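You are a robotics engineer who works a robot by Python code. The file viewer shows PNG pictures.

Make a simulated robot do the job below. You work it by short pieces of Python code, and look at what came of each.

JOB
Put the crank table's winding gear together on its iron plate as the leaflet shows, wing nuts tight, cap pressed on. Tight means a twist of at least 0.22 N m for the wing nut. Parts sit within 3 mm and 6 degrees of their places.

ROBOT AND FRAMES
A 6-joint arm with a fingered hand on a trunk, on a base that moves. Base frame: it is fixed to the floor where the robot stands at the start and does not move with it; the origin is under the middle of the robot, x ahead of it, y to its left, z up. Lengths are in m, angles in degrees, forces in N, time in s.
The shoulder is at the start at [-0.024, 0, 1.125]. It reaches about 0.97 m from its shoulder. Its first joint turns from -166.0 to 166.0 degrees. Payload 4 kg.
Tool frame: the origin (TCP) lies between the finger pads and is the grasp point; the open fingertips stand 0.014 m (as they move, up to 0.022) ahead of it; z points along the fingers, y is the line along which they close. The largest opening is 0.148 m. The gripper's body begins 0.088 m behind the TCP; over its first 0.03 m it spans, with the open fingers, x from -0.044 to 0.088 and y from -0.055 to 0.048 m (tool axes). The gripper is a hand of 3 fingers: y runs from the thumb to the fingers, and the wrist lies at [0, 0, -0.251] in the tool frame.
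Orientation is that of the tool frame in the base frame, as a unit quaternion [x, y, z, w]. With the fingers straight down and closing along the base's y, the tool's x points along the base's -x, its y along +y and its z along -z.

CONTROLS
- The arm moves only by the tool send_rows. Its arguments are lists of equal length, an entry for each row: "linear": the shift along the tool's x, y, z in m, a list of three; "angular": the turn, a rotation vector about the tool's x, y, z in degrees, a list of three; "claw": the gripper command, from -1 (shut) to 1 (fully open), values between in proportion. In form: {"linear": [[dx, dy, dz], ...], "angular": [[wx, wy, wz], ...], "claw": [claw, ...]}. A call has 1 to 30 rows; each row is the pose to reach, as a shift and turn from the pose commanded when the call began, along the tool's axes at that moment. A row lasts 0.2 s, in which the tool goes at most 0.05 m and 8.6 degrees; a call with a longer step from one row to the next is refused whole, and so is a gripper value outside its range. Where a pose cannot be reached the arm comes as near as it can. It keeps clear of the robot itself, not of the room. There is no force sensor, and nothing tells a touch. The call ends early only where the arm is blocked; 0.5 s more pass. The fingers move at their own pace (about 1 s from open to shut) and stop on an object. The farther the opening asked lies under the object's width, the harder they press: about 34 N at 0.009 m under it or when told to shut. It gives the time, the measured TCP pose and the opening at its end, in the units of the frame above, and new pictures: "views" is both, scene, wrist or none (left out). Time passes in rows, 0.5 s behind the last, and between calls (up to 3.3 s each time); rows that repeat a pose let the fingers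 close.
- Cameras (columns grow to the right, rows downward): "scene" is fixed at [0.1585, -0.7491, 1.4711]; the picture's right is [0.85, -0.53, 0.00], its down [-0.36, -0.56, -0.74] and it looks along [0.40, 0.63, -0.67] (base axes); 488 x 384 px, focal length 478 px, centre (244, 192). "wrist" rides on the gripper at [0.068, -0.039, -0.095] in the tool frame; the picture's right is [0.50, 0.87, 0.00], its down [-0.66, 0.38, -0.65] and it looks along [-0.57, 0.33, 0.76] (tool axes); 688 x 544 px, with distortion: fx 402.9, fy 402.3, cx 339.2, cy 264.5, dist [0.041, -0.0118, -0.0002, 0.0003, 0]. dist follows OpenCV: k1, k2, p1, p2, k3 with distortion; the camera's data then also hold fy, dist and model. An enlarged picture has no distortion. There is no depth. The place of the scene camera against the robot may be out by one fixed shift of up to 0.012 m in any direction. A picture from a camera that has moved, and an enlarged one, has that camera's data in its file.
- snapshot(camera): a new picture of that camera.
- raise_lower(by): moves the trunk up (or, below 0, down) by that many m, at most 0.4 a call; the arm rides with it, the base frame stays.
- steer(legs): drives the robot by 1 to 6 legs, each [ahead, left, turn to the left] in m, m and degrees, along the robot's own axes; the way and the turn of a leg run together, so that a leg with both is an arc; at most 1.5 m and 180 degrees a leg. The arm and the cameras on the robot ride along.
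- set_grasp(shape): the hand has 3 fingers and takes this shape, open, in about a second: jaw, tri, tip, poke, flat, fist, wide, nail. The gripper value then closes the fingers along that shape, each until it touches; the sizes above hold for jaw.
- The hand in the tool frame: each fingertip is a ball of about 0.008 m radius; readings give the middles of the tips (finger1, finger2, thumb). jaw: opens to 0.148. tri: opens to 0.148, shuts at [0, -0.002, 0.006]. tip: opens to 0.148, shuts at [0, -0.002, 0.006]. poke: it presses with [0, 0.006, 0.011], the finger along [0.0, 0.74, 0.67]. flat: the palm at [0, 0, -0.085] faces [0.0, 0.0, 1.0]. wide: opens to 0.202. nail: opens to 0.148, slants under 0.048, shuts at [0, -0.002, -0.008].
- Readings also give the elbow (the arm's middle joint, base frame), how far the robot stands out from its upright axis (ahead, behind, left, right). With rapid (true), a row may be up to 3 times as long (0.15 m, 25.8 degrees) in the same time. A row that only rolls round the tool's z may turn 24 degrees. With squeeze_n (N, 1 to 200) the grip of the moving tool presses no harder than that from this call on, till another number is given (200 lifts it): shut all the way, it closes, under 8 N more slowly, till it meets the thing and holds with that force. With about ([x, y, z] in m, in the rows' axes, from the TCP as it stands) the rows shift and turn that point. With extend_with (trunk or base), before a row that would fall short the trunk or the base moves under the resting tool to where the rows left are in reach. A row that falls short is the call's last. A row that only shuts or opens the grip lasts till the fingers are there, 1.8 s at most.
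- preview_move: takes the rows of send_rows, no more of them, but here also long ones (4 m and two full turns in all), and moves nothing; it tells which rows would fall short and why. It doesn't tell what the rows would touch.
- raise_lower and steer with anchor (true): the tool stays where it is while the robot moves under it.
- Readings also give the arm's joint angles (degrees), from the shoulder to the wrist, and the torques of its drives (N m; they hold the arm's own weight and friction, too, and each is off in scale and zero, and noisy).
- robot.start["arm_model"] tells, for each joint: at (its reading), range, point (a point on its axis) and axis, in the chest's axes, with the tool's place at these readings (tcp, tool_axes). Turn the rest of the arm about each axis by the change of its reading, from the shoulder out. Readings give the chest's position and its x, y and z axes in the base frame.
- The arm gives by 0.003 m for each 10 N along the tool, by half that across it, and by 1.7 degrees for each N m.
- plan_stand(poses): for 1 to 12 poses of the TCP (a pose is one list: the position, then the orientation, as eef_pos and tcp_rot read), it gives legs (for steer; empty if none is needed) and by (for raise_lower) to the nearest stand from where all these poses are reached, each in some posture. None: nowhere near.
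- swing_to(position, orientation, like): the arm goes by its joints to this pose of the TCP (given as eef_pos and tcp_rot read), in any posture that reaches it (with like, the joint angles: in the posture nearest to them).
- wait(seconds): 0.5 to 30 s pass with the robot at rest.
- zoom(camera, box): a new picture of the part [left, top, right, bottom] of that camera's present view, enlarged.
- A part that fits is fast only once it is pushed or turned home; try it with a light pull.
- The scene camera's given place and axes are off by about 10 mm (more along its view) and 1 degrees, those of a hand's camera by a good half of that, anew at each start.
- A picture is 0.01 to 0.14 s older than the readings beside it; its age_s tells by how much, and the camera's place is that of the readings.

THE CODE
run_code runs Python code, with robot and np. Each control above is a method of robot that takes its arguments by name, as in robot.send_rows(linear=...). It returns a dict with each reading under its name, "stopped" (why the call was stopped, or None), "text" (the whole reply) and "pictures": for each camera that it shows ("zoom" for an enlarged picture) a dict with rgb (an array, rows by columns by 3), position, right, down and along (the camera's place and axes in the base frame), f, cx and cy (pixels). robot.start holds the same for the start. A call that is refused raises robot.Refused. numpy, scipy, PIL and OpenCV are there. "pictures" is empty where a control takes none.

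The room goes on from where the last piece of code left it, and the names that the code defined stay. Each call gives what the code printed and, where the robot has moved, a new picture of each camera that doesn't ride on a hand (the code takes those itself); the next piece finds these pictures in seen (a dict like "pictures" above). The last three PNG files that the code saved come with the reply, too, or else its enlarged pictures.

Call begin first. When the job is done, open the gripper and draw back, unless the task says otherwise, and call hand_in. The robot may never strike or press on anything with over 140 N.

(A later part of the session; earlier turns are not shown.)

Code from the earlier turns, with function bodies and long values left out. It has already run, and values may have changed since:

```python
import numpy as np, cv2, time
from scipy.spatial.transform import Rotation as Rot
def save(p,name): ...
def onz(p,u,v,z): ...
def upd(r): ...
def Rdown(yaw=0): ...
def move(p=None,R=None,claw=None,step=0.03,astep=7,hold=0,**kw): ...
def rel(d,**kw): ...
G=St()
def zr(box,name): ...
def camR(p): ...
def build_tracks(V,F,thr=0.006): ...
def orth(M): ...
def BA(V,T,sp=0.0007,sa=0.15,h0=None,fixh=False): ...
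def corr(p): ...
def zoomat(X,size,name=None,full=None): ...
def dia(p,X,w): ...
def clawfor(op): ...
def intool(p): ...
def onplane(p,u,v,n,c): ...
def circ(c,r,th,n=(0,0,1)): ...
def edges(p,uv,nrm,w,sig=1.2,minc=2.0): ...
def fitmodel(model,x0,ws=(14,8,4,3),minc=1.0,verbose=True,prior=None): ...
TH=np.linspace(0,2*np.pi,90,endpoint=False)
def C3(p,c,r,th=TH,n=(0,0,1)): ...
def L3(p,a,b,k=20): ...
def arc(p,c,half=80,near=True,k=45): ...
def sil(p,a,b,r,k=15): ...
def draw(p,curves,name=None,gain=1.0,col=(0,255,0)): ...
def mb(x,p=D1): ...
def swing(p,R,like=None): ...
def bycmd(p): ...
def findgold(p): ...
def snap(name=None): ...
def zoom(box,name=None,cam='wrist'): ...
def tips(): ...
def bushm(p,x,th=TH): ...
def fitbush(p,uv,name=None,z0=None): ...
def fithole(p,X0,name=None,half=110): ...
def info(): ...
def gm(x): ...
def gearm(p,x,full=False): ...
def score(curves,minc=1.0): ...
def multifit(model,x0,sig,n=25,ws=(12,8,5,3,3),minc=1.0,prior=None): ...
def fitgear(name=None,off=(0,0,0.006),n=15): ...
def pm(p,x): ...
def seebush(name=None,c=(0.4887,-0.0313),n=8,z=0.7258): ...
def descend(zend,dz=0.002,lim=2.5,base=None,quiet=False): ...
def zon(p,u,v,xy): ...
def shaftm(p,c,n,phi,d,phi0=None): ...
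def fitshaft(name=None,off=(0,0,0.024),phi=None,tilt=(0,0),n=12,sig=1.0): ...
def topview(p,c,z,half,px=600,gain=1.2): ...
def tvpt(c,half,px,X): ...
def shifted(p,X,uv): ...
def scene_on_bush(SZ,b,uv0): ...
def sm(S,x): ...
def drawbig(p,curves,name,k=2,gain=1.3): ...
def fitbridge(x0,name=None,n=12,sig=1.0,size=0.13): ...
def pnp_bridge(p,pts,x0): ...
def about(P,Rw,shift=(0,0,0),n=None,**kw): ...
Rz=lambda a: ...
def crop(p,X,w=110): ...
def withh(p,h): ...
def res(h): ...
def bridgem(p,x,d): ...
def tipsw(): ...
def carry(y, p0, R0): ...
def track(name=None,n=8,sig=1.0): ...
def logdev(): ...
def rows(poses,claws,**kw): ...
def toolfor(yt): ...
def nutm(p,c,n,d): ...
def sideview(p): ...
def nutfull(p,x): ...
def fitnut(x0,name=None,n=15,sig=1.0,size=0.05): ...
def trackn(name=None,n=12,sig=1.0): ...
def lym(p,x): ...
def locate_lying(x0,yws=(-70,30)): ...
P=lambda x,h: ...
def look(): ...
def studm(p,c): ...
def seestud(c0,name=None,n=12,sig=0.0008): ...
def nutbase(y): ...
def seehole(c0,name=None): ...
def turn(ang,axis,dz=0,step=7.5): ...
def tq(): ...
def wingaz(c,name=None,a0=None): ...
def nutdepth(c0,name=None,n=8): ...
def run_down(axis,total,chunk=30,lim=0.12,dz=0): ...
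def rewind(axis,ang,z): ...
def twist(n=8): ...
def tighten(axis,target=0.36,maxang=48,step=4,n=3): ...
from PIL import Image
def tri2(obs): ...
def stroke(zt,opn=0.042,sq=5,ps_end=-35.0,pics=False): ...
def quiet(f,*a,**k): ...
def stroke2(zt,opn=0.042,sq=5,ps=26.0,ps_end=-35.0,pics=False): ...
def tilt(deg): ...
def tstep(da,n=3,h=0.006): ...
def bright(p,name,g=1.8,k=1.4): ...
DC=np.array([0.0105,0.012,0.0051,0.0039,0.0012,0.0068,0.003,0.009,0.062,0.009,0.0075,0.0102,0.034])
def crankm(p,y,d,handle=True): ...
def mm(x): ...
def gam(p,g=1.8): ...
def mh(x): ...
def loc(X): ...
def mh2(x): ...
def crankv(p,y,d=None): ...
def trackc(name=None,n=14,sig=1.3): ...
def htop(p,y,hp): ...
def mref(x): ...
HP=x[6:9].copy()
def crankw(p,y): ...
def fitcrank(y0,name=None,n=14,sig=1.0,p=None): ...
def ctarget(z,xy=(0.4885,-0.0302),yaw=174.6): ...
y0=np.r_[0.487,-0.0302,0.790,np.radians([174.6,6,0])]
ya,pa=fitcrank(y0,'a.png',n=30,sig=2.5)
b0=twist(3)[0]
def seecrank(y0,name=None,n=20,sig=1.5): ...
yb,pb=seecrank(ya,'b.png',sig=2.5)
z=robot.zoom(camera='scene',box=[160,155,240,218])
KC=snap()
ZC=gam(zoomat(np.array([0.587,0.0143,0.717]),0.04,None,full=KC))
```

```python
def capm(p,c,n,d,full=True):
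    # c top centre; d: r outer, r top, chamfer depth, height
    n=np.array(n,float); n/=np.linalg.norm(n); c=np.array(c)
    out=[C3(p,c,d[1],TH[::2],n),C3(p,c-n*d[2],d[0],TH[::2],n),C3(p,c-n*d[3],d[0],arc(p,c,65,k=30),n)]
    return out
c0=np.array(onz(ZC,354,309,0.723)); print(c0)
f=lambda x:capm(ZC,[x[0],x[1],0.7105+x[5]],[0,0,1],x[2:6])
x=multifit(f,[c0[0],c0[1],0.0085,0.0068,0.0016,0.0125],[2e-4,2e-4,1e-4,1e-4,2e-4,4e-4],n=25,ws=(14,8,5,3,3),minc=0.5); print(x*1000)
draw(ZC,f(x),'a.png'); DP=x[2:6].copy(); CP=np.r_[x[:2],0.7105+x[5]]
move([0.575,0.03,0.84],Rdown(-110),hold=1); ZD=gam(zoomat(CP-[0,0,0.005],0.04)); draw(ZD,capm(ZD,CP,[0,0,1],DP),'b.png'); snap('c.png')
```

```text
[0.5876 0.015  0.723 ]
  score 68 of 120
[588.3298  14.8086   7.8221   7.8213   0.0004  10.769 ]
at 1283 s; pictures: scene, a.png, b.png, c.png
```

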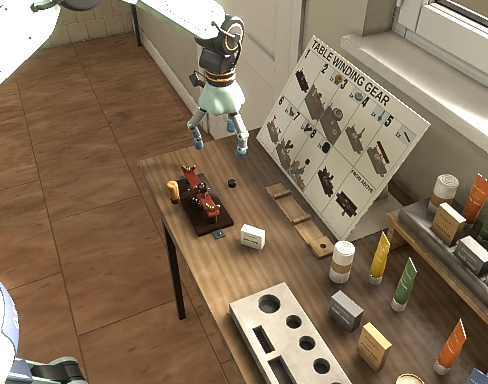

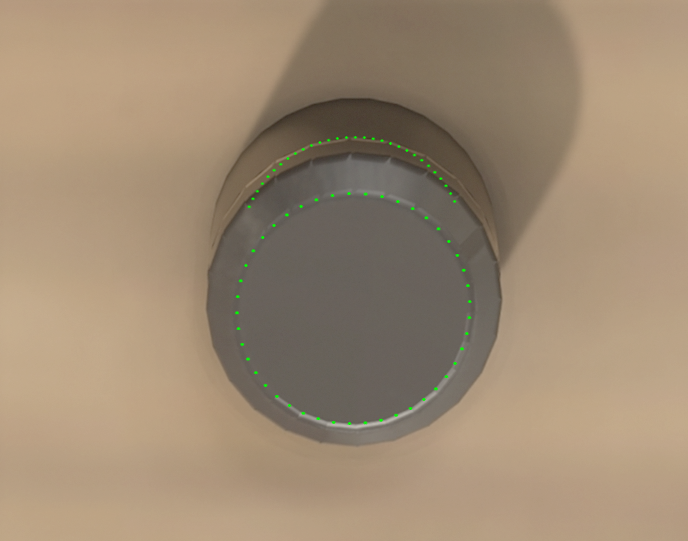

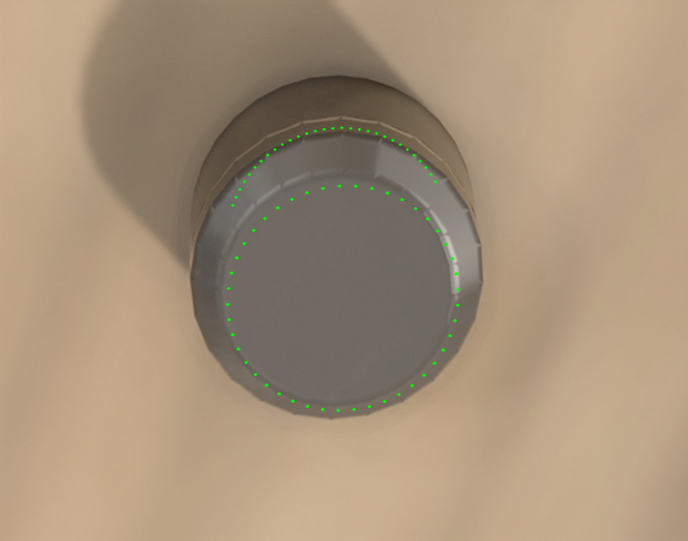

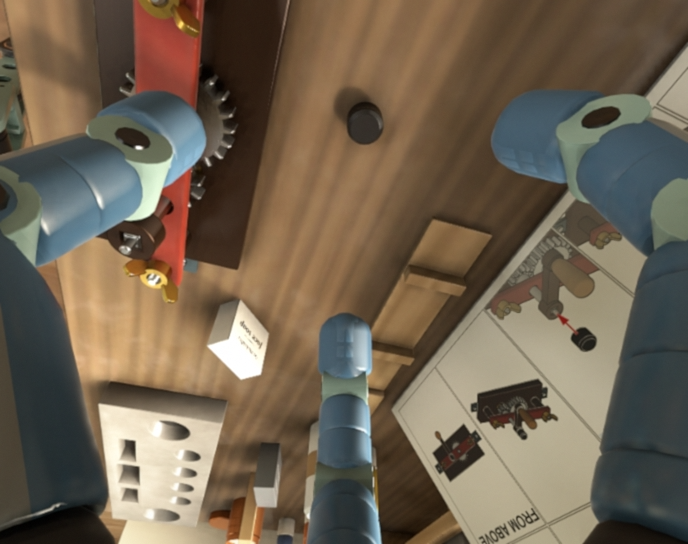

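```python
f=lambda x:capm(ZC,[x[0],x[1],0.7105+x[5]],[0,0,1],x[2:6])+capm(ZD,[x[6],x[7],0.7105+x[5]],[0,0,1],x[2:6])
c1=np.array(onz(ZD,337,291,0.7235)); c0=np.array(onz(ZC,354,309,0.7235))
x=multifit(f,[c0[0],c0[1],0.0099,0.0078,0.002,0.013,c1[0],c1[1]],[1e-4,1e-4,1e-4,1e-4,2e-4,4e-4,1e-4,1e-4],n=25,ws=(8,5,3,3),minc=0.5); print(x*1000)
DP=x[2:6].copy(); CP=np.r_[(x[:2]+x[6:8])/2,0.7105+x[5]]
draw(ZC,f(x)[:3],'a.png'); draw(ZD,f(x)[3:],'b.png')
```

```text
score 191 of 240
[587.8269  14.8967   9.9054   8.0287   2.2381  12.9321 587.619   16.1592]
at 1283 s; pictures: a.png, b.png
```

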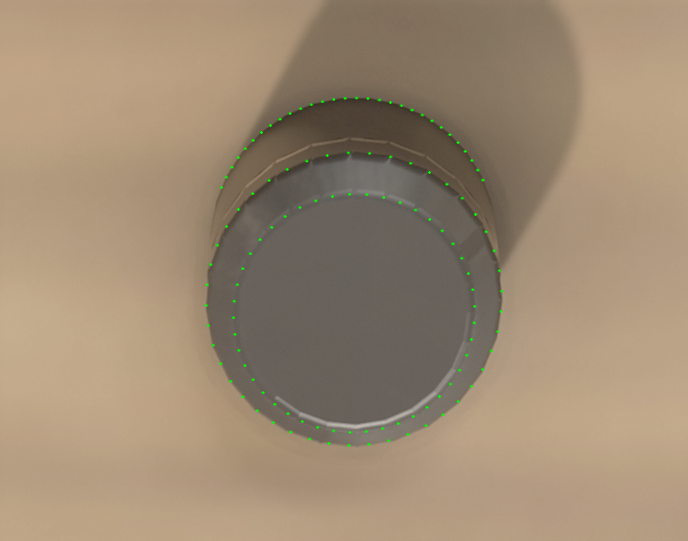

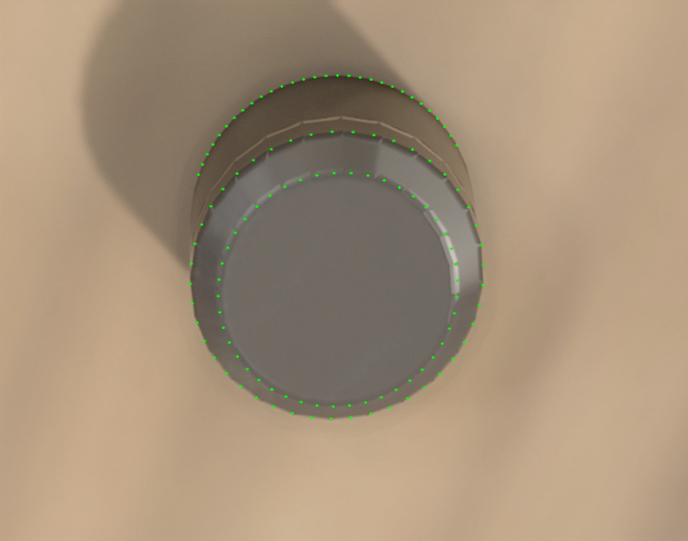

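```python
move([0.5877,0.0152,0.84],Rdown(-34))
upd(robot.set_grasp(shape='nail')); G.claw=1
move(claw=clawfor(0.034),hold=8); info()
def fitcap(y0,name=None,n=14,sig=1.0,size=0.045,parts=(0,1,2)):
    p=gam(zoomat(np.array(y0[:3])-[0,0,0.005],size))
    f=lambda y:[capm(p,y[:3],Rot.from_euler('ZYX',[y0[3],y[3],y[4]]).apply([0,0,1]),DP)[i] for i in parts]
    x=multifit(f,np.r_[y0[:3],y0[4:6]],np.array([5e-4,5e-4,5e-4,0.015,0.015])*sig,n=n,ws=(12,8,5,3,3),minc=0.5)
    y=np.r_[x[:3],y0[3],x[3:]]; nn=Rot.from_euler('ZYX',y[3:]).apply([0,0,1])
    print('cap',y[:3]*1000,'lean x,y',np.degrees(nn[:2]).round(2),'rel',(y[:3]-G.cp)*1000)
    if name: draw(p,f(x),name)
    return y,p
move([0.5877,0.0152,0.735],step=0.015,hold=1); y,p=fitcap(np.r_[CP,0,0,0])
move([y[0],y[1],0.716],step=0.005,hold=1); info(); y,p=fitcap(y,'b.png'); snap('a.png')
```

```text
cmd z 0.8400 dev [ 0.1  0.5 -0.8] dyaw -0.30 tq [0.39, -27.18, -0.08, -5.75, 0.07, 0.02, -0.12] tip r [25.5 25.5 25.1] z [-8.6 -7.6 -7.9]
  score 94 of 120
cap [588.1128  15.4224 722.1577] lean x,y [-0.63 -0.16] rel [  0.4128   0.2224 -12.8423]
cmd z 0.7160 dev [-0.5 -0.1  0.1] dyaw -0.19 tq [0.16, -28.66, -0.14, -4.74, 0.05, -0.04, -0.11] tip r [25.5 25.5 25.1] z [-8.6 -7.6 -7.9]
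  score 69 of 120
cap [589.4008  15.2073 721.4519] lean x,y [ 2.57 -1.78] rel [ 1.2881 -0.2151  5.4519]
at 1294 s; pictures: scene, b.png, a.png
```

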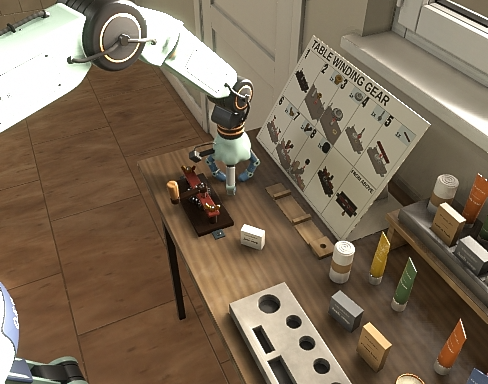

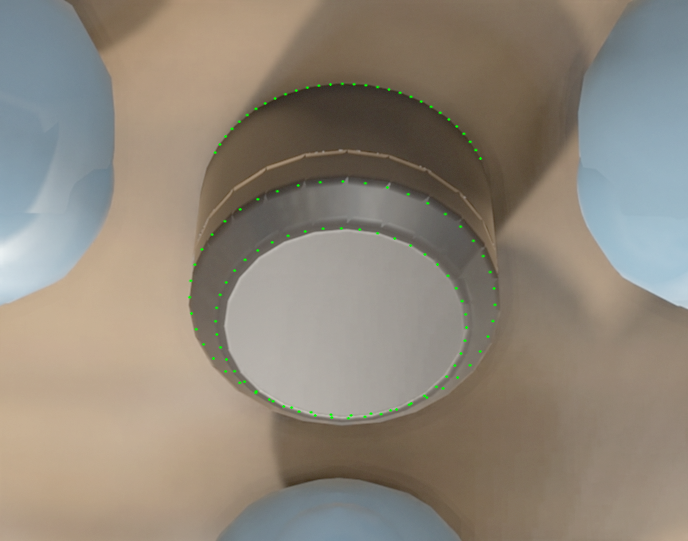

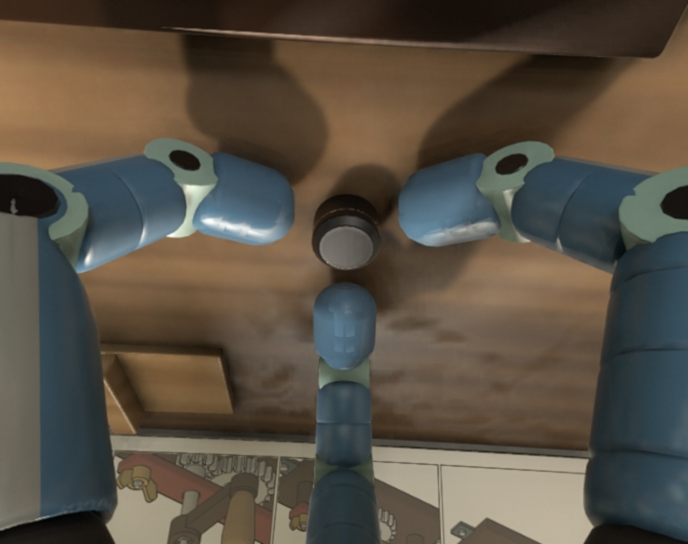

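```python
def capm2(p,c,n,d):
    # d: 0 r,1 r flat,2 chamfer depth,3 height,4 seam depth,5 far rim r
    n=np.array(n,float); n/=np.linalg.norm(n); c=np.array(c)
    return [C3(p,c,d[1],TH[::2],n),C3(p,c-n*d[2],d[0],arc(p,c,60,k=30),n),C3(p,c-n*d[3],d[0],arc(p,c,40,k=30),n),C3(p,c-n*d[4],d[0],arc(p,c,50,k=24),n),C3(p,c-n*d[2],d[5],arc(p,c,60,near=False,k=30),n)]
pr=p
f=lambda x:capm2(pr,[x[0],x[1],0.7105+x[5]],[0,0,1],x[2:8])
c0=np.array(onz(pr,346,324,0.7235)); print(c0)
x=multifit(f,[c0[0],c0[1],0.0099,0.0075,0.0024,0.013,0.0055,0.0099],[1e-4,1e-4,1e-4,1e-4,2e-4,3e-4,2e-4,1e-4],n=30,ws=(8,5,3,3),minc=0.5); print(x*1000); DP2=x[2:8].copy()
draw(pr,f(x),'a.png')
def fitcap(y0,name=None,n=14,sig=1.0,size=0.045):
    p=gam(zoomat(np.array(y0[:3])-[0,0,0.005],size))
    f=lambda y:capm2(p,y[:3],Rot.from_euler('ZYX',[y0[3],y[3],y[4]]).apply([0,0,1]),DP2)
    x=multifit(f,np.r_[y0[:3],y0[4:6]],np.array([5e-4,5e-4,5e-4,0.015,0.015])*sig,n=n,ws=(12,8,5,3,3),minc=0.5)
    y=np.r_[x[:3],y0[3],x[3:]]; nn=Rot.from_euler('ZYX',y[3:]).apply([0,0,1])
    print('cap',y[:3]*1000,'lean x,y',np.degrees(nn[:2]).round(2),'rel',(y[:3]-G.cp)*1000)
    if name: draw(p,f(x),name)
    return y,p
y=np.r_[x[:2],0.7105+x[5],0,0,0]
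move([x[0],x[1],0.712],step=0.003,hold=1); info(); descend(0.7090,dz=0.001,lim=1.5)
y,p=fitcap(y)
move(claw=-1,squeeze_n=5,hold=8); info(); y,p=fitcap(y,'b.png'); snap('c.png')
```

```text
[0.5876 0.0157 0.7235]
  score 141 of 159
[587.7637  15.5631   9.7489   7.5093   1.5875  13.1166   5.2754   9.4791]
cmd z 0.7120 dev [-1.  -0.2 -0.7] dyaw -0.19 tq [0.3, -28.67, -0.09, -4.93, 0.05, -0.05, -0.13] tip r [25.5 25.5 25.1] z [-8.6 -7.6 -7.9]
cmd z 0.7110 dev [-1.   0.   0.1] dyaw -0.19 tq [0.05, -28.33, -0.03, -5.27, 0.08, -0.08, -0.1] tip r [25.5 25.5 25.1] z [-8.6 -7.6 -7.9]
cmd z 0.7100 dev [-0.9 -0.5 -0.6] dyaw -0.19 tq [0.13, -28.22, -0.09, -5.36, 0.06, -0.03, -0.1] tip r [25.5 25.5 25.1] z [-8.6 -7.6 -7.9]
cmd z 0.7090 dev [-0.8 -0.4  0.1] dyaw -0.19 tq [0.25, -27.69, 0.07, -4.51, 0.14, -0.09, -0.17] tip r [25.5 25.5 25.1] z [-8.6 -7.6 -7.9]
  score 144 of 159
cap [587.4118  15.6692 722.2293] lean x,y [0.04 0.03] rel [-0.3519  0.1061 13.2293]
cmd z 0.7090 dev [-0.4 -0.9  0.3] dyaw -0.19 tq [0.42, -28.35, 0.13, -5.15, 0.08, -0.01, -0.12] tip r [16.  15.  16.1] z [-9.1 -8.6 -9.5]
  score 110 of 159
cap [587.2248  15.3768 723.5153] lean x,y [0.14 0.05] rel [-0.5388 -0.1864 14.5153]
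at 1298 s; pictures: scene, a.png, b.png, c.png
```

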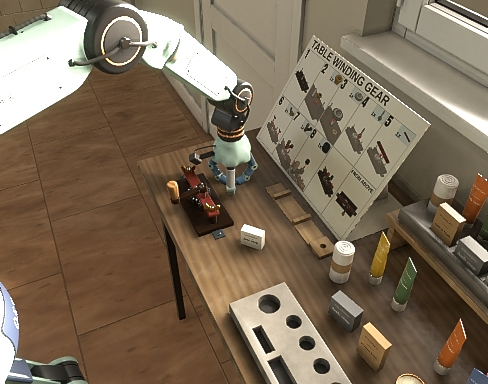

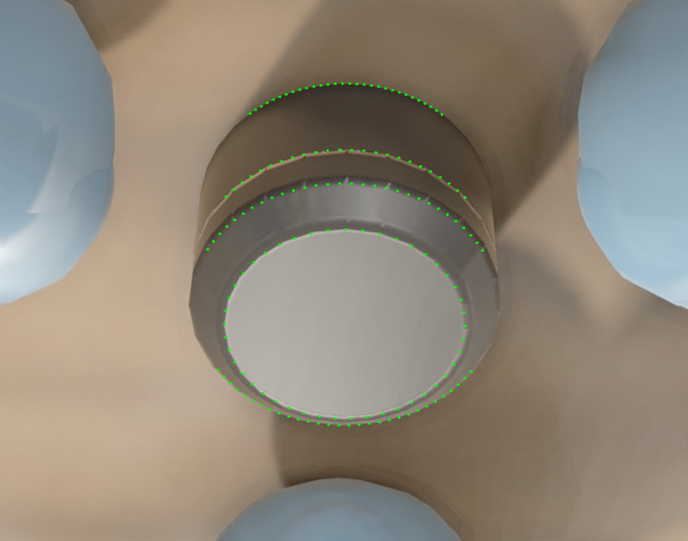

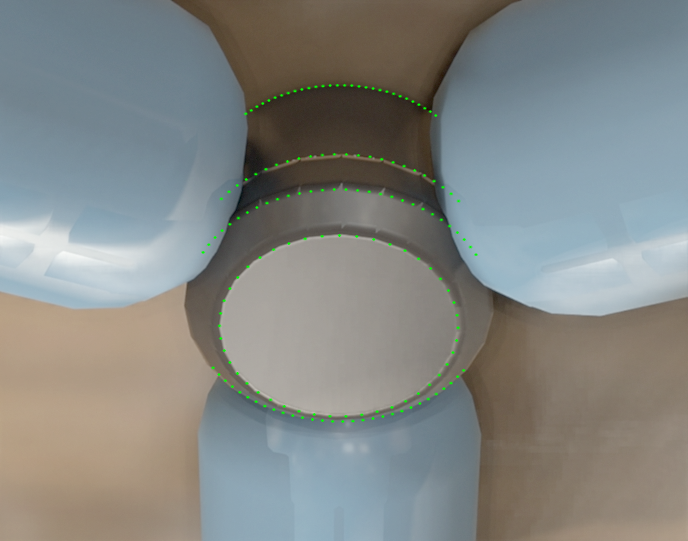

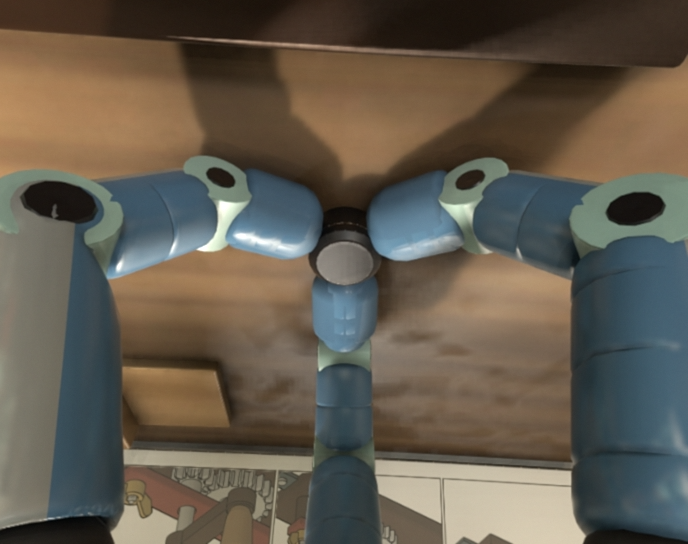

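```python
G.hold=(y,G.cp.copy(),G.cR)
def trackp(name=None,n=14,sig=1.3):
    y,p=fitcap(carry(*G.hold),name,n=n,sig=sig); G.hold=(y,G.cp.copy(),G.cR); return y
rel([0,0,0.004],step=0.002,hold=1); y=trackp()
move(claw=-1,squeeze_n=12,hold=6); info(); y=trackp('b.png',sig=2)
upd(robot.wait(seconds=2)); y=trackp(); snap('a.png')
```

```text
score 120 of 159
cap [587.252   15.4358 727.4778] lean x,y [0.04 0.44] rel [-0.5117 -0.1273 14.4778]
cmd z 0.7130 dev [ 0.3 -0.1 -0.3] dyaw -0.19 tq [0.08, -28.34, 0.0, -5.22, 0.08, 0.02, -0.1] tip r [14.9 15.3 15. ] z [-9.3 -8.8 -9.4]
  score 102 of 159
cap [587.3576  15.5628 727.9559] lean x,y [2.54 3.39] rel [-0.4061 -0.0004 14.9559]
  score 106 of 159
cap [587.1863  15.5386 728.018 ] lean x,y [2.76 3.79] rel [-0.5774 -0.0246 15.018 ]
at 1302 s; pictures: scene, b.png, a.png
```

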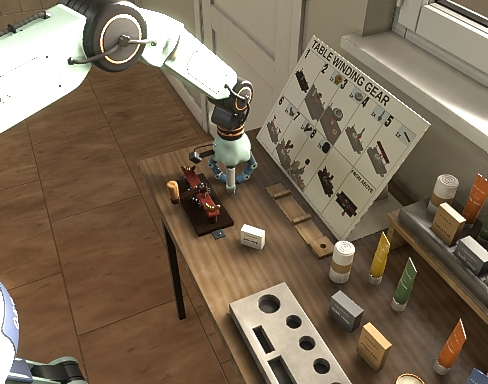

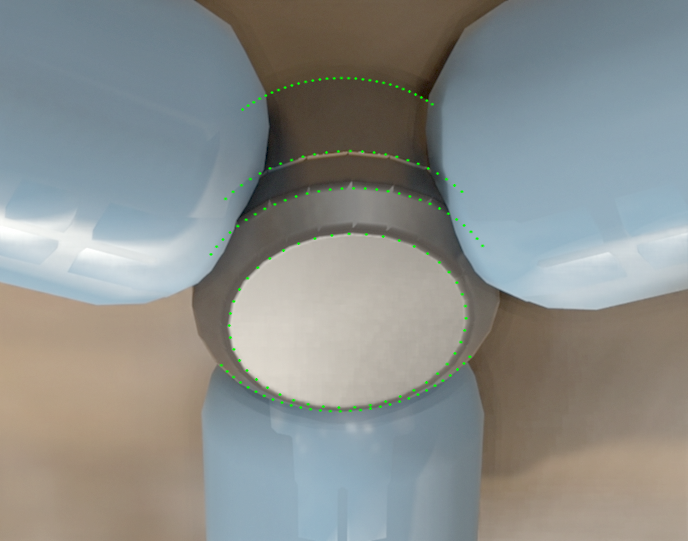

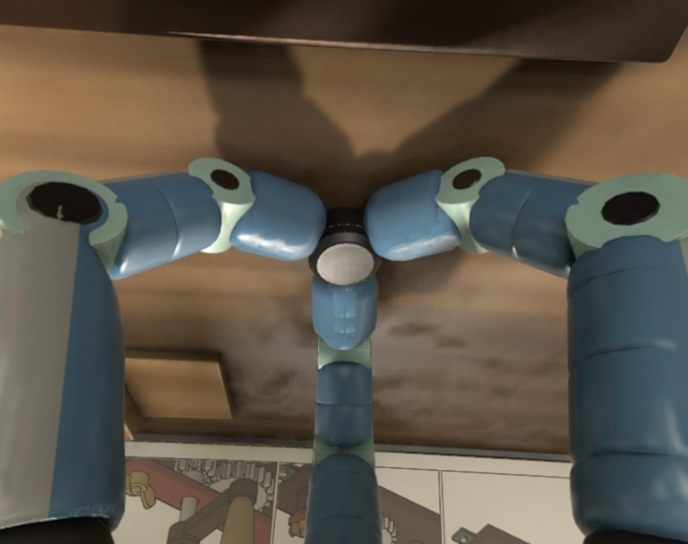

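```python
for i in range(3):
    upd(robot.wait(seconds=3)); y=trackp()
info()
```

```text
score 100 of 159
cap [587.2043  15.5422 727.992 ] lean x,y [2.76 3.72] rel [-0.5594 -0.021  14.992 ]
  score 101 of 159
cap [587.1044  15.5273 728.0638] lean x,y [2.48 3.77] rel [-0.6593 -0.0359 15.0638]
  score 103 of 159
cap [587.1198  15.3877 728.1233] lean x,y [2.56 3.96] rel [-0.6439 -0.1755 15.1233]
cmd z 0.7130 dev [ 0.3 -0.1 -0.3] dyaw -0.19 tq [0.36, -28.18, -0.04, -5.09, 0.1, 0.07, -0.13] tip r [14.9 14.4 15.1] z [-9.3 -9.1 -9.4]
at 1311 s; pictures: scene, 2164_zoom.png, 2167_zoom.png, 2170_zoom.png
```

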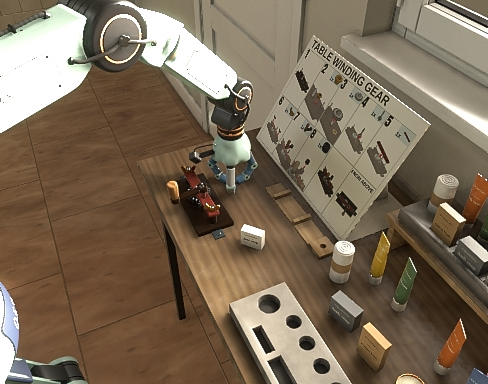

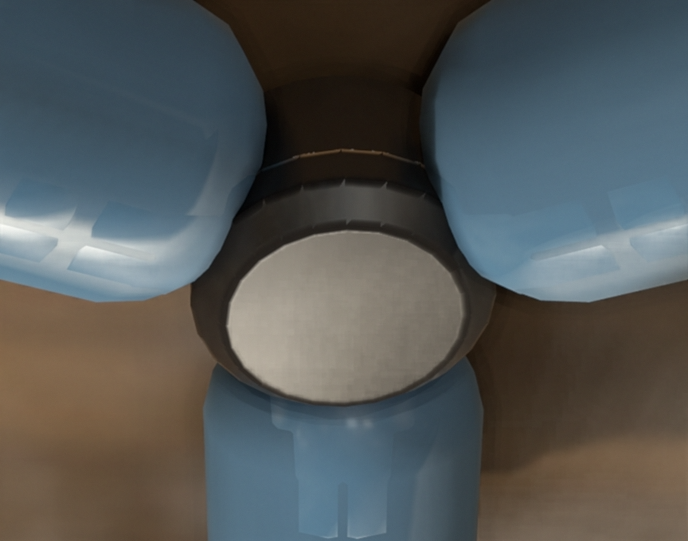

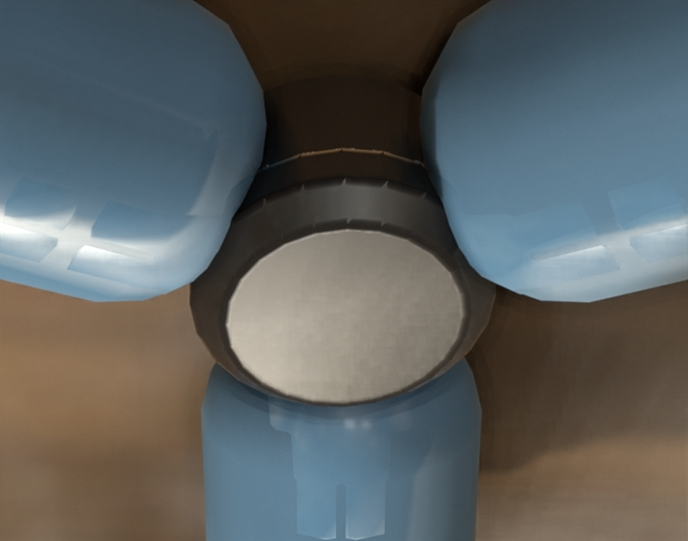

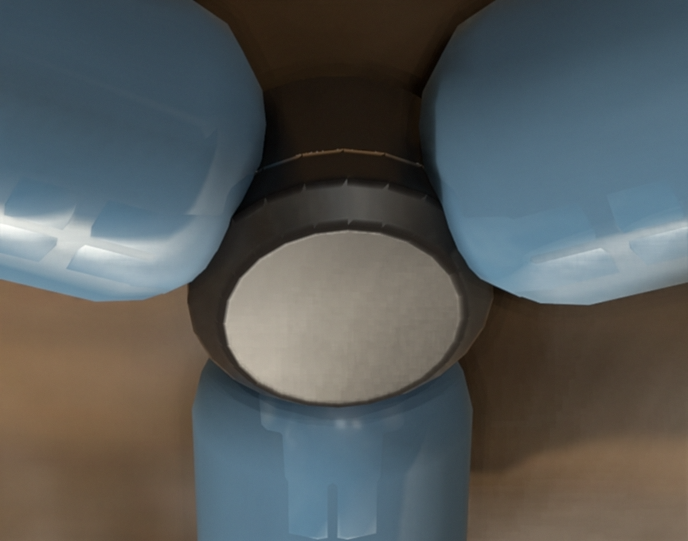

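```python
move(claw=-1,squeeze_n=8,hold=1)
move([G.cp[0],G.cp[1],0.85],step=0.02); y=trackp()
def ptarget(base,lean=(-1.0,0.0)):
    yy=G.hold[0]; nn=np.array([np.radians(lean[0]),np.radians(lean[1]),1.0]); nn/=np.linalg.norm(nn)
    n0=Rot.from_euler('ZYX',yy[3:]).apply([0,0,1]); ax=np.cross(n0,nn); D=Rot.from_rotvec(ax)
    top=np.array(base)+nn*DP2[3]
    return top+D.apply(G.hold[1]-yy[:3]),D*G.hold[2]
def capbase(y): return y[:3]-Rot.from_euler('ZYX',y[3:]).apply([0,0,DP2[3]])
TIP=np.array([0.4863,-0.0301,0.7969])
pt,Rt=ptarget([TIP[0],TIP[1],0.85]); move(pt,Rt,step=0.02); 
pt,Rt=ptarget([TIP[0],TIP[1],0.822]); move(pt,Rt,step=0.01,hold=2); info(); y=trackp('c.png')
def seetip(c0,name=None,n=14):
    p=zoomat(np.array(c0)-[0,0,0.003],0.032); nn=np.array([-0.03,0,1.])
    def f(x):
        c=np.array([x[0],x[1],c0[2]]); return [C3(p,c-nn*0.0008,0.0025,arc(p,c,100,near=False,k=30)),C3(p,c,0.00155,TH[::3])]+sil(p,c-nn*0.0012,c-nn*0.006,0.0025)
    x=multifit(f,c0[:2],[7e-4]*2,n=n,ws=(14,8,5,3),minc=0.8); print('tip',x*1000)
    if name: draw(p,f(x),name)
    return np.r_[x,c0[2]]
t1=seetip(TIP,'b.png'); snap('a.png'); print('base-tip',(capbase(y)-t1)*1000)
```

```text
score 98 of 159
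cap [587.0256  15.1217 865.349 ] lean x,y [1.35 3.06] rel [-0.7381 -0.4414 15.349 ]
cmd z 0.8199 dev [ 0.7 -0.1  0.3] dyaw -0.02 tq [0.64, -23.2, 0.11, -4.13, 0.1, -0.08, -0.13] tip r [14.6 14.4 15.1] z [-8.8 -8.4 -9.4]
  score 86 of 159
cap [486.1979 -30.1054 834.9241] lean x,y [-1.63  0.65] rel [-1.2388 -1.2652 15.0699]
  score 46 of 90
tip [485.783  -30.3793]
base-tip [ 0.7882  0.1244 24.9137]
at 1316 s; pictures: scene, c.png, b.png, a.png
```

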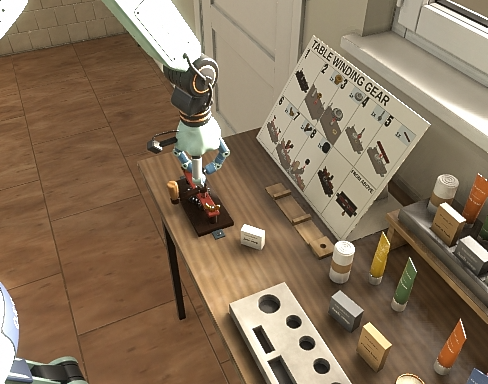

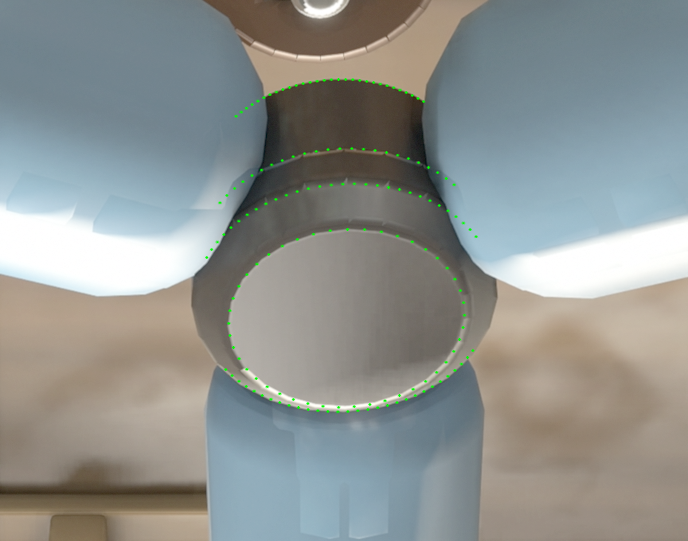

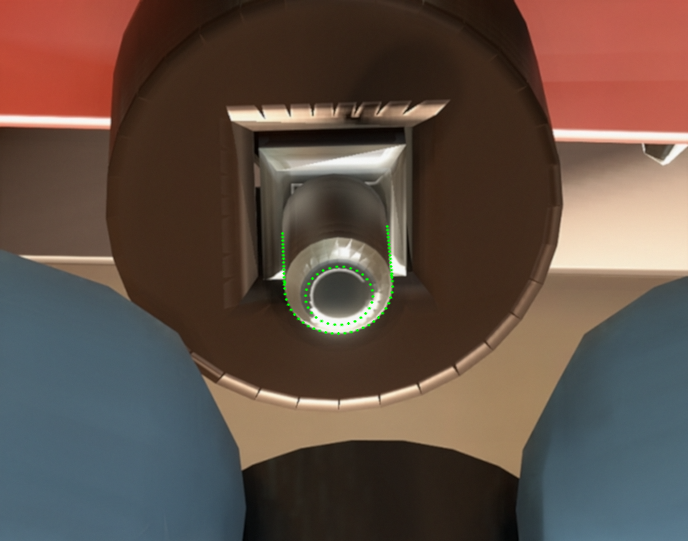

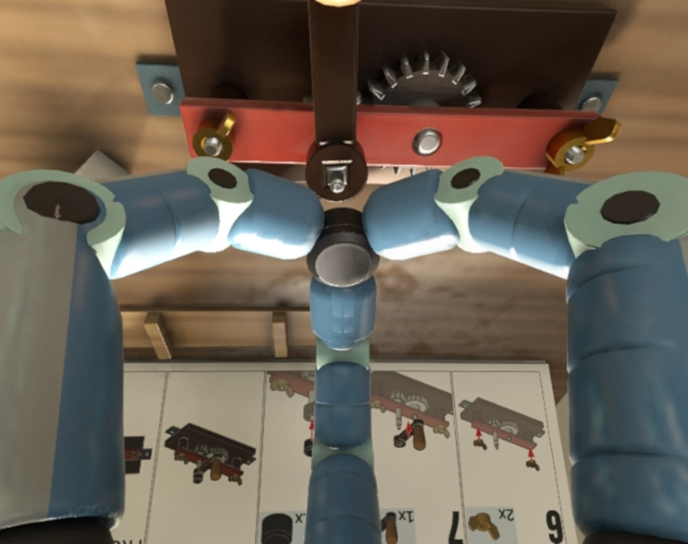

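```python
pt,Rt=ptarget([t1[0],t1[1],0.8135]); move(pt,Rt,step=0.004,hold=2); info(); y=trackp('c.png')
t2=seetip(t1,'b.png'); print('base-tip',(capbase(y)-t2)*1000)
z=robot.zoom(camera='scene',box=[175,160,225,199]); Image.fromarray(z['pictures']['zoom']['rgb']).resize((976,768),Image.LANCZOS).save('a.png')
```

```text
cmd z 0.8115 dev [ 1.  -0.8 -1.3] dyaw -0.25 tq [0.67, -22.76, 0.01, -3.6, 0.1, -0.09, -0.13] tip r [14.6 14.4 15.1] z [-8.8 -8.4 -9.4]
  score 78 of 159
cap [485.2342 -30.37   827.0305] lean x,y [-1.07  0.12] rel [-1.3926 -1.4278 15.4832]
  score 43 of 90
tip [486.0723 -30.3058]
base-tip [-0.594  -0.0917 17.0163]
at 1318 s; pictures: scene, c.png, b.png, a.png
```

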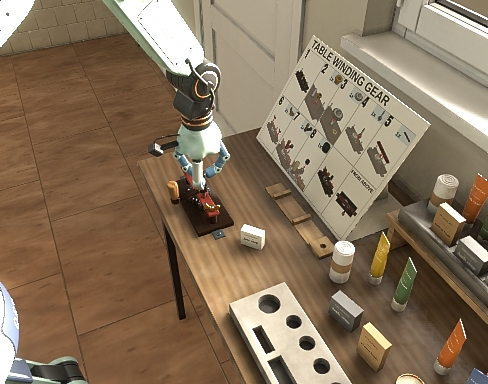

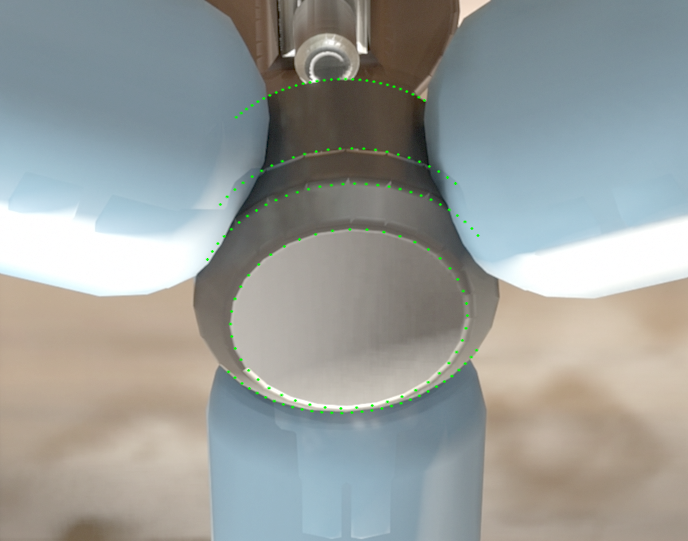

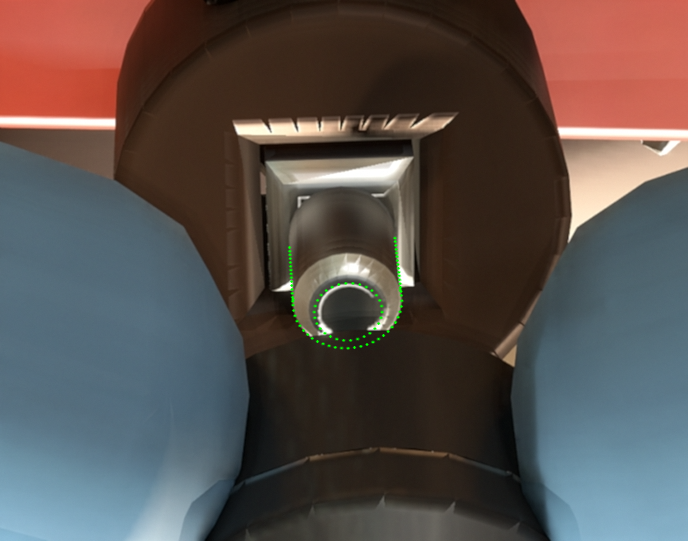

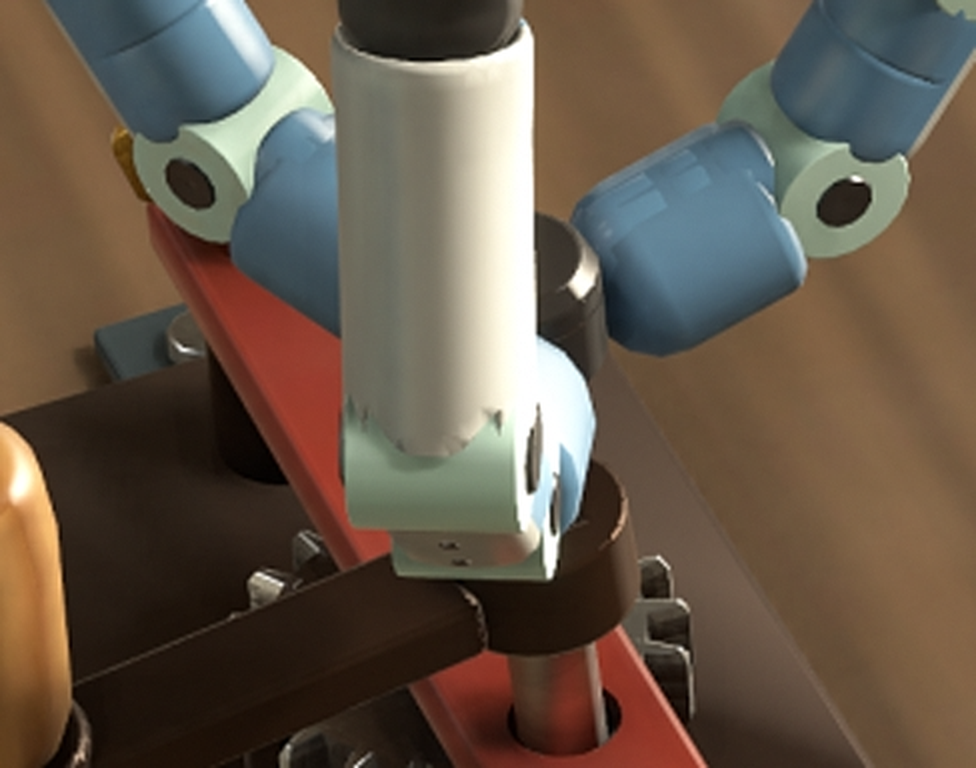

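```python
move([G.cp[0]+0.0004,G.cp[1],0.7975],step=0.004,hold=1); y=trackp(); b0=twist(4)[0]; print(b0)
for i in range(7):
    rel([0,0,-0.0012],hold=1); info(); y=trackp('b.png'); nn=Rot.from_euler('ZYX',y[3:]).apply([0,0,1])
    if G.last['joint torques'][1]-b0[1]>2.2 or np.degrees(np.hypot(*nn[:2]))>4: break
z=robot.zoom(camera='scene',box=[175,160,225,199]); Image.fromarray(z['pictures']['zoom']['rgb']).resize((976,768),Image.LANCZOS).save('a.png')
```

```text
score 85 of 159
cap [485.5371 -30.3601 813.1263] lean x,y [-1.15  0.06] rel [-1.4897 -1.4179 15.6263]
[  0.455  -23.7025  -0.025   -3.82     0.0925  -0.03    -0.1175]
cmd z 0.7963 dev [-0.6  0.6  0.2] dyaw -0.25 tq [0.6, -23.61, -0.06, -4.05, 0.11, -0.1, -0.12] tip r [14.8 14.6 15.1] z [ -8.6 -10.   -9.4]
  score 83 of 159
cap [485.6326 -30.3652 811.5598] lean x,y [-0.22  2.18] rel [-1.3941 -1.423  15.2598]
cmd z 0.7951 dev [0.1 0.3 1.1] dyaw -0.25 tq [0.36, -23.69, 0.09, -4.13, 0.1, -0.03, -0.13] tip r [14.8 14.6 15.1] z [ -8.6 -10.   -9.4]
  score 78 of 159
cap [485.5639 -30.2845 810.5441] lean x,y [-1.09  0.68] rel [-1.4629 -1.3424 15.4441]
cmd z 0.7939 dev [-0.9  0.5  0.2] dyaw -0.25 tq [0.61, -23.68, 0.04, -4.02, 0.11, -0.08, -0.12] tip r [14.8 14.6 15.1] z [ -8.6 -10.   -9.4]
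  score 79 of 159
cap [485.5743 -30.2819 809.3312] lean x,y [-1.09  0.64] rel [-1.4525 -1.3397 15.4312]
cmd z 0.7927 dev [0.6 1.  0.8] dyaw -0.26 tq [0.6, -23.78, 0.14, -3.7, 0.08, -0.04, -0.15] tip r [13.3 12.8 13.4] z [ -8.6 -10.2 -10.1]
  score 80 of 159
cap [485.6379 -30.5473 809.1319] lean x,y [-1.42  1.21] rel [-1.3889 -1.6051 16.4319]
cmd z 0.7915 dev [0.5 0.9 1.5] dyaw -0.26 tq [0.46, -23.47, -0.05, -3.46, 0.15, -0.03, -0.12] tip r [12.  12.9 12.2] z [-10.4  -8.5 -10.2]
  score 58 of 159
cap [489.2191 -30.6655 805.437 ] lean x,y [-9.66 -3.53] rel [ 2.1923 -1.7233 13.937 ]
at 1324 s; pictures: scene, b.png, a.png
```

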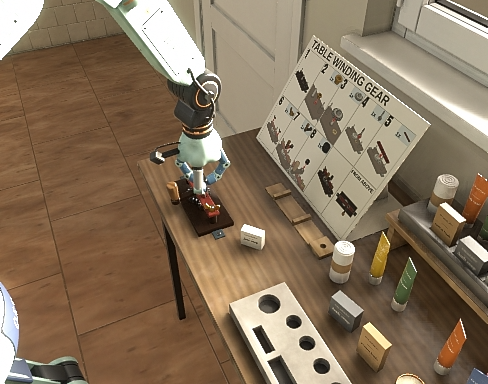

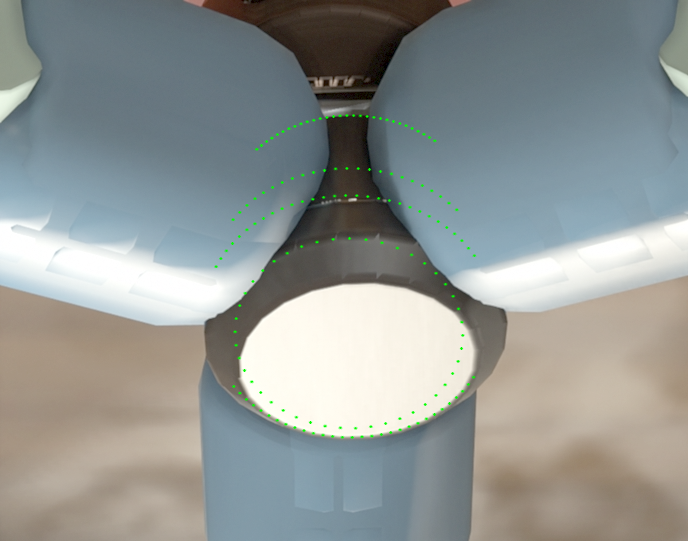

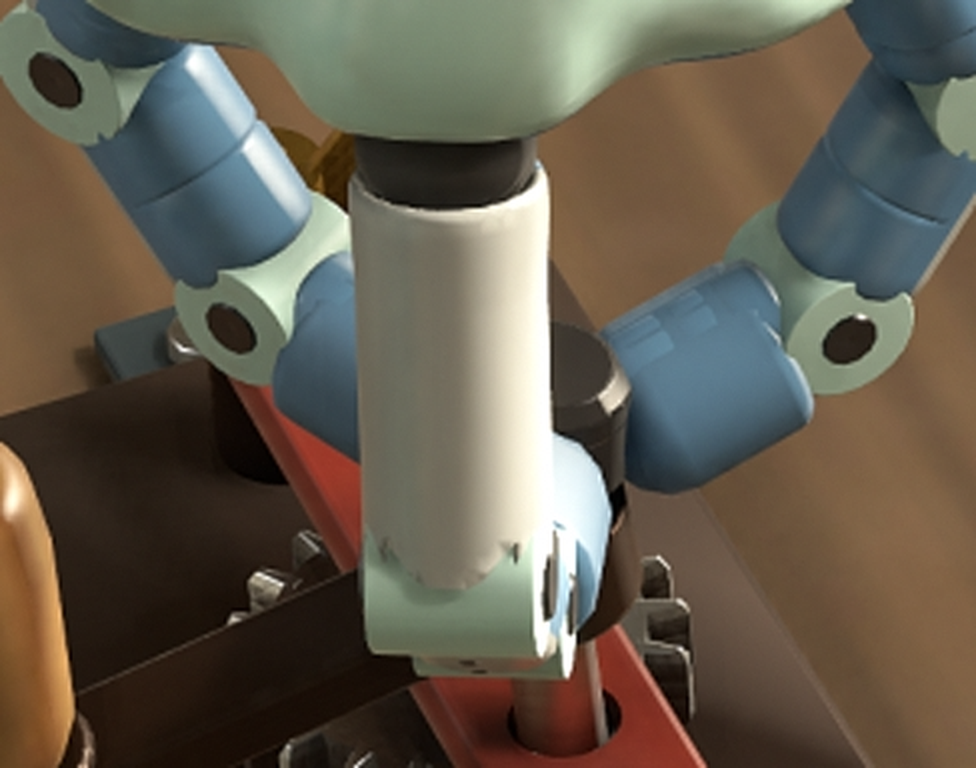

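```python
def capm3(p,c,n,d):
    n=np.array(n,float); n/=np.linalg.norm(n); c=np.array(c)
    return [C3(p,c,d[1],TH[::1],n),C3(p,c-n*d[2],d[0],arc(p,c,22,k=14),n),C3(p,c-n*d[3],d[0],arc(p,c,9,k=8),n),C3(p,c-n*d[4],d[0],arc(p,c,14,k=10),n),C3(p,c-n*d[2],d[5],arc(p,c,70,near=False,k=30),n)]
def fitcap2(top,lean,name=None,n=30,sig=1.0,p=None):
    p=p or gam(zoomat(np.array(top)-[0,0,0.005],0.045))
    f=lambda x:capm3(p,x[:3],[x[3],x[4],1],DP2)
    x=multifit(f,np.r_[top,np.radians(lean)],np.array([5e-4,5e-4,5e-4,0.02,0.02])*sig,n=n,ws=(14,8,5,3,3),minc=0.5)
    nn=np.array([x[3],x[4],1]); nn/=np.linalg.norm(nn)
    print('cap top',x[:3]*1000,'lean',np.degrees(nn[:2]).round(1),'base',(x[:3]-nn*DP2[3])*1000,'rel',(x[:3]-G.cp)*1000)
    if name: draw(p,f(x),name)
    return x,p
x,p=fitcap2([0.4870,-0.0305,0.8093],[6,1],'b.png',n=40,sig=1.5); snap('a.png')
```

```text
score 118 of 152
cap top [488.4523 -30.247  808.8929] lean [ 5.1 -0.7] base [487.2782 -30.0893 795.8299] rel [ 1.4256 -1.3048 17.3929]
at 1324 s; pictures: b.png, a.png
```

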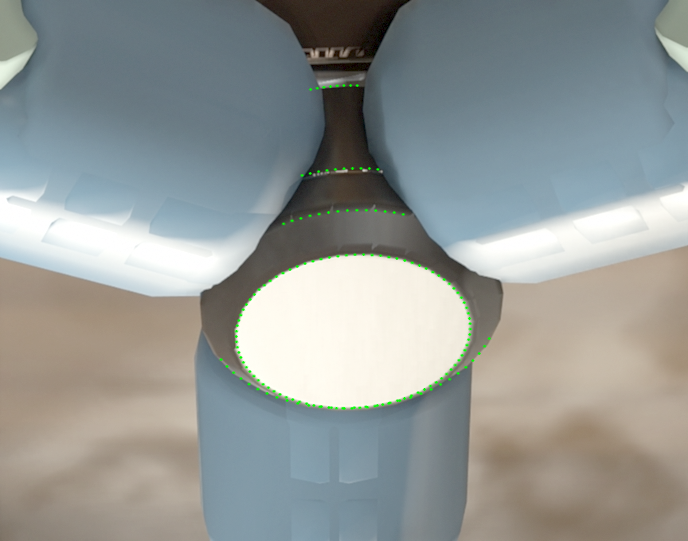

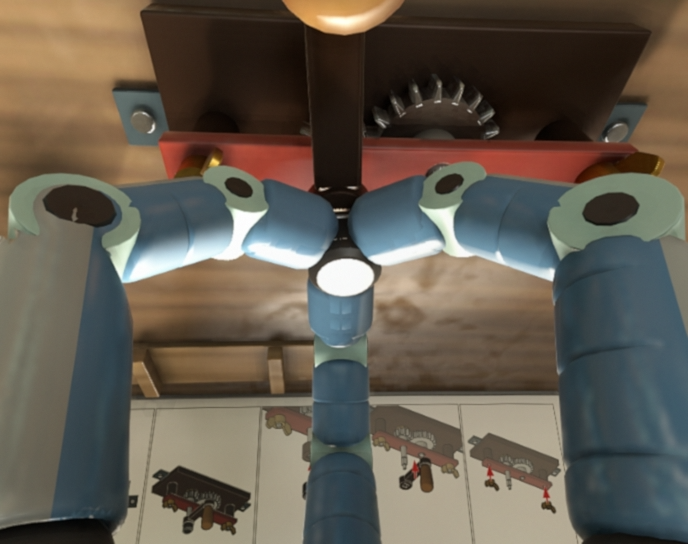

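```python
rel([0,0,0.004],step=0.001,hold=1); info()
x,p=fitcap2(x[:3]+[0,0,0.003],np.degrees(x[3:]),None,n=30,sig=2)
rel([0,0,0.008],step=0.002,hold=1); info()
x,p=fitcap2(x[:3]+[0,0,0.008],np.degrees(x[3:]),'b.png',n=30,sig=2); snap('a.png')
```

```text
cmd z 0.7955 dev [-0.2 -0.8 -0.9] dyaw -0.26 tq [0.31, -23.5, 0.1, -3.92, 0.11, -0.05, -0.13] tip r [10.5 12.9 12.2] z [ -9.6  -8.5 -10.2]
  score 109 of 152
cap top [487.7054 -30.1533 812.8169] lean [ 1.3 -1.1] base [487.417  -29.8917 799.7061] rel [ 0.6787 -1.2111 17.3169]
cmd z 0.8035 dev [ 0.8 -0.3  0.4] dyaw -0.26 tq [0.66, -23.28, -0.02, -4.2, 0.1, 0.03, -0.14] tip r [10.4 12.  12.2] z [ -9.2 -10.  -10.2]
  score 96 of 152
cap top [487.0946 -29.6815 821.0825] lean [-1.2  0.3] base [487.3646 -29.7432 807.9689] rel [ 0.0679 -0.7393 17.5825]
at 1326 s; pictures: scene, b.png, a.png
```

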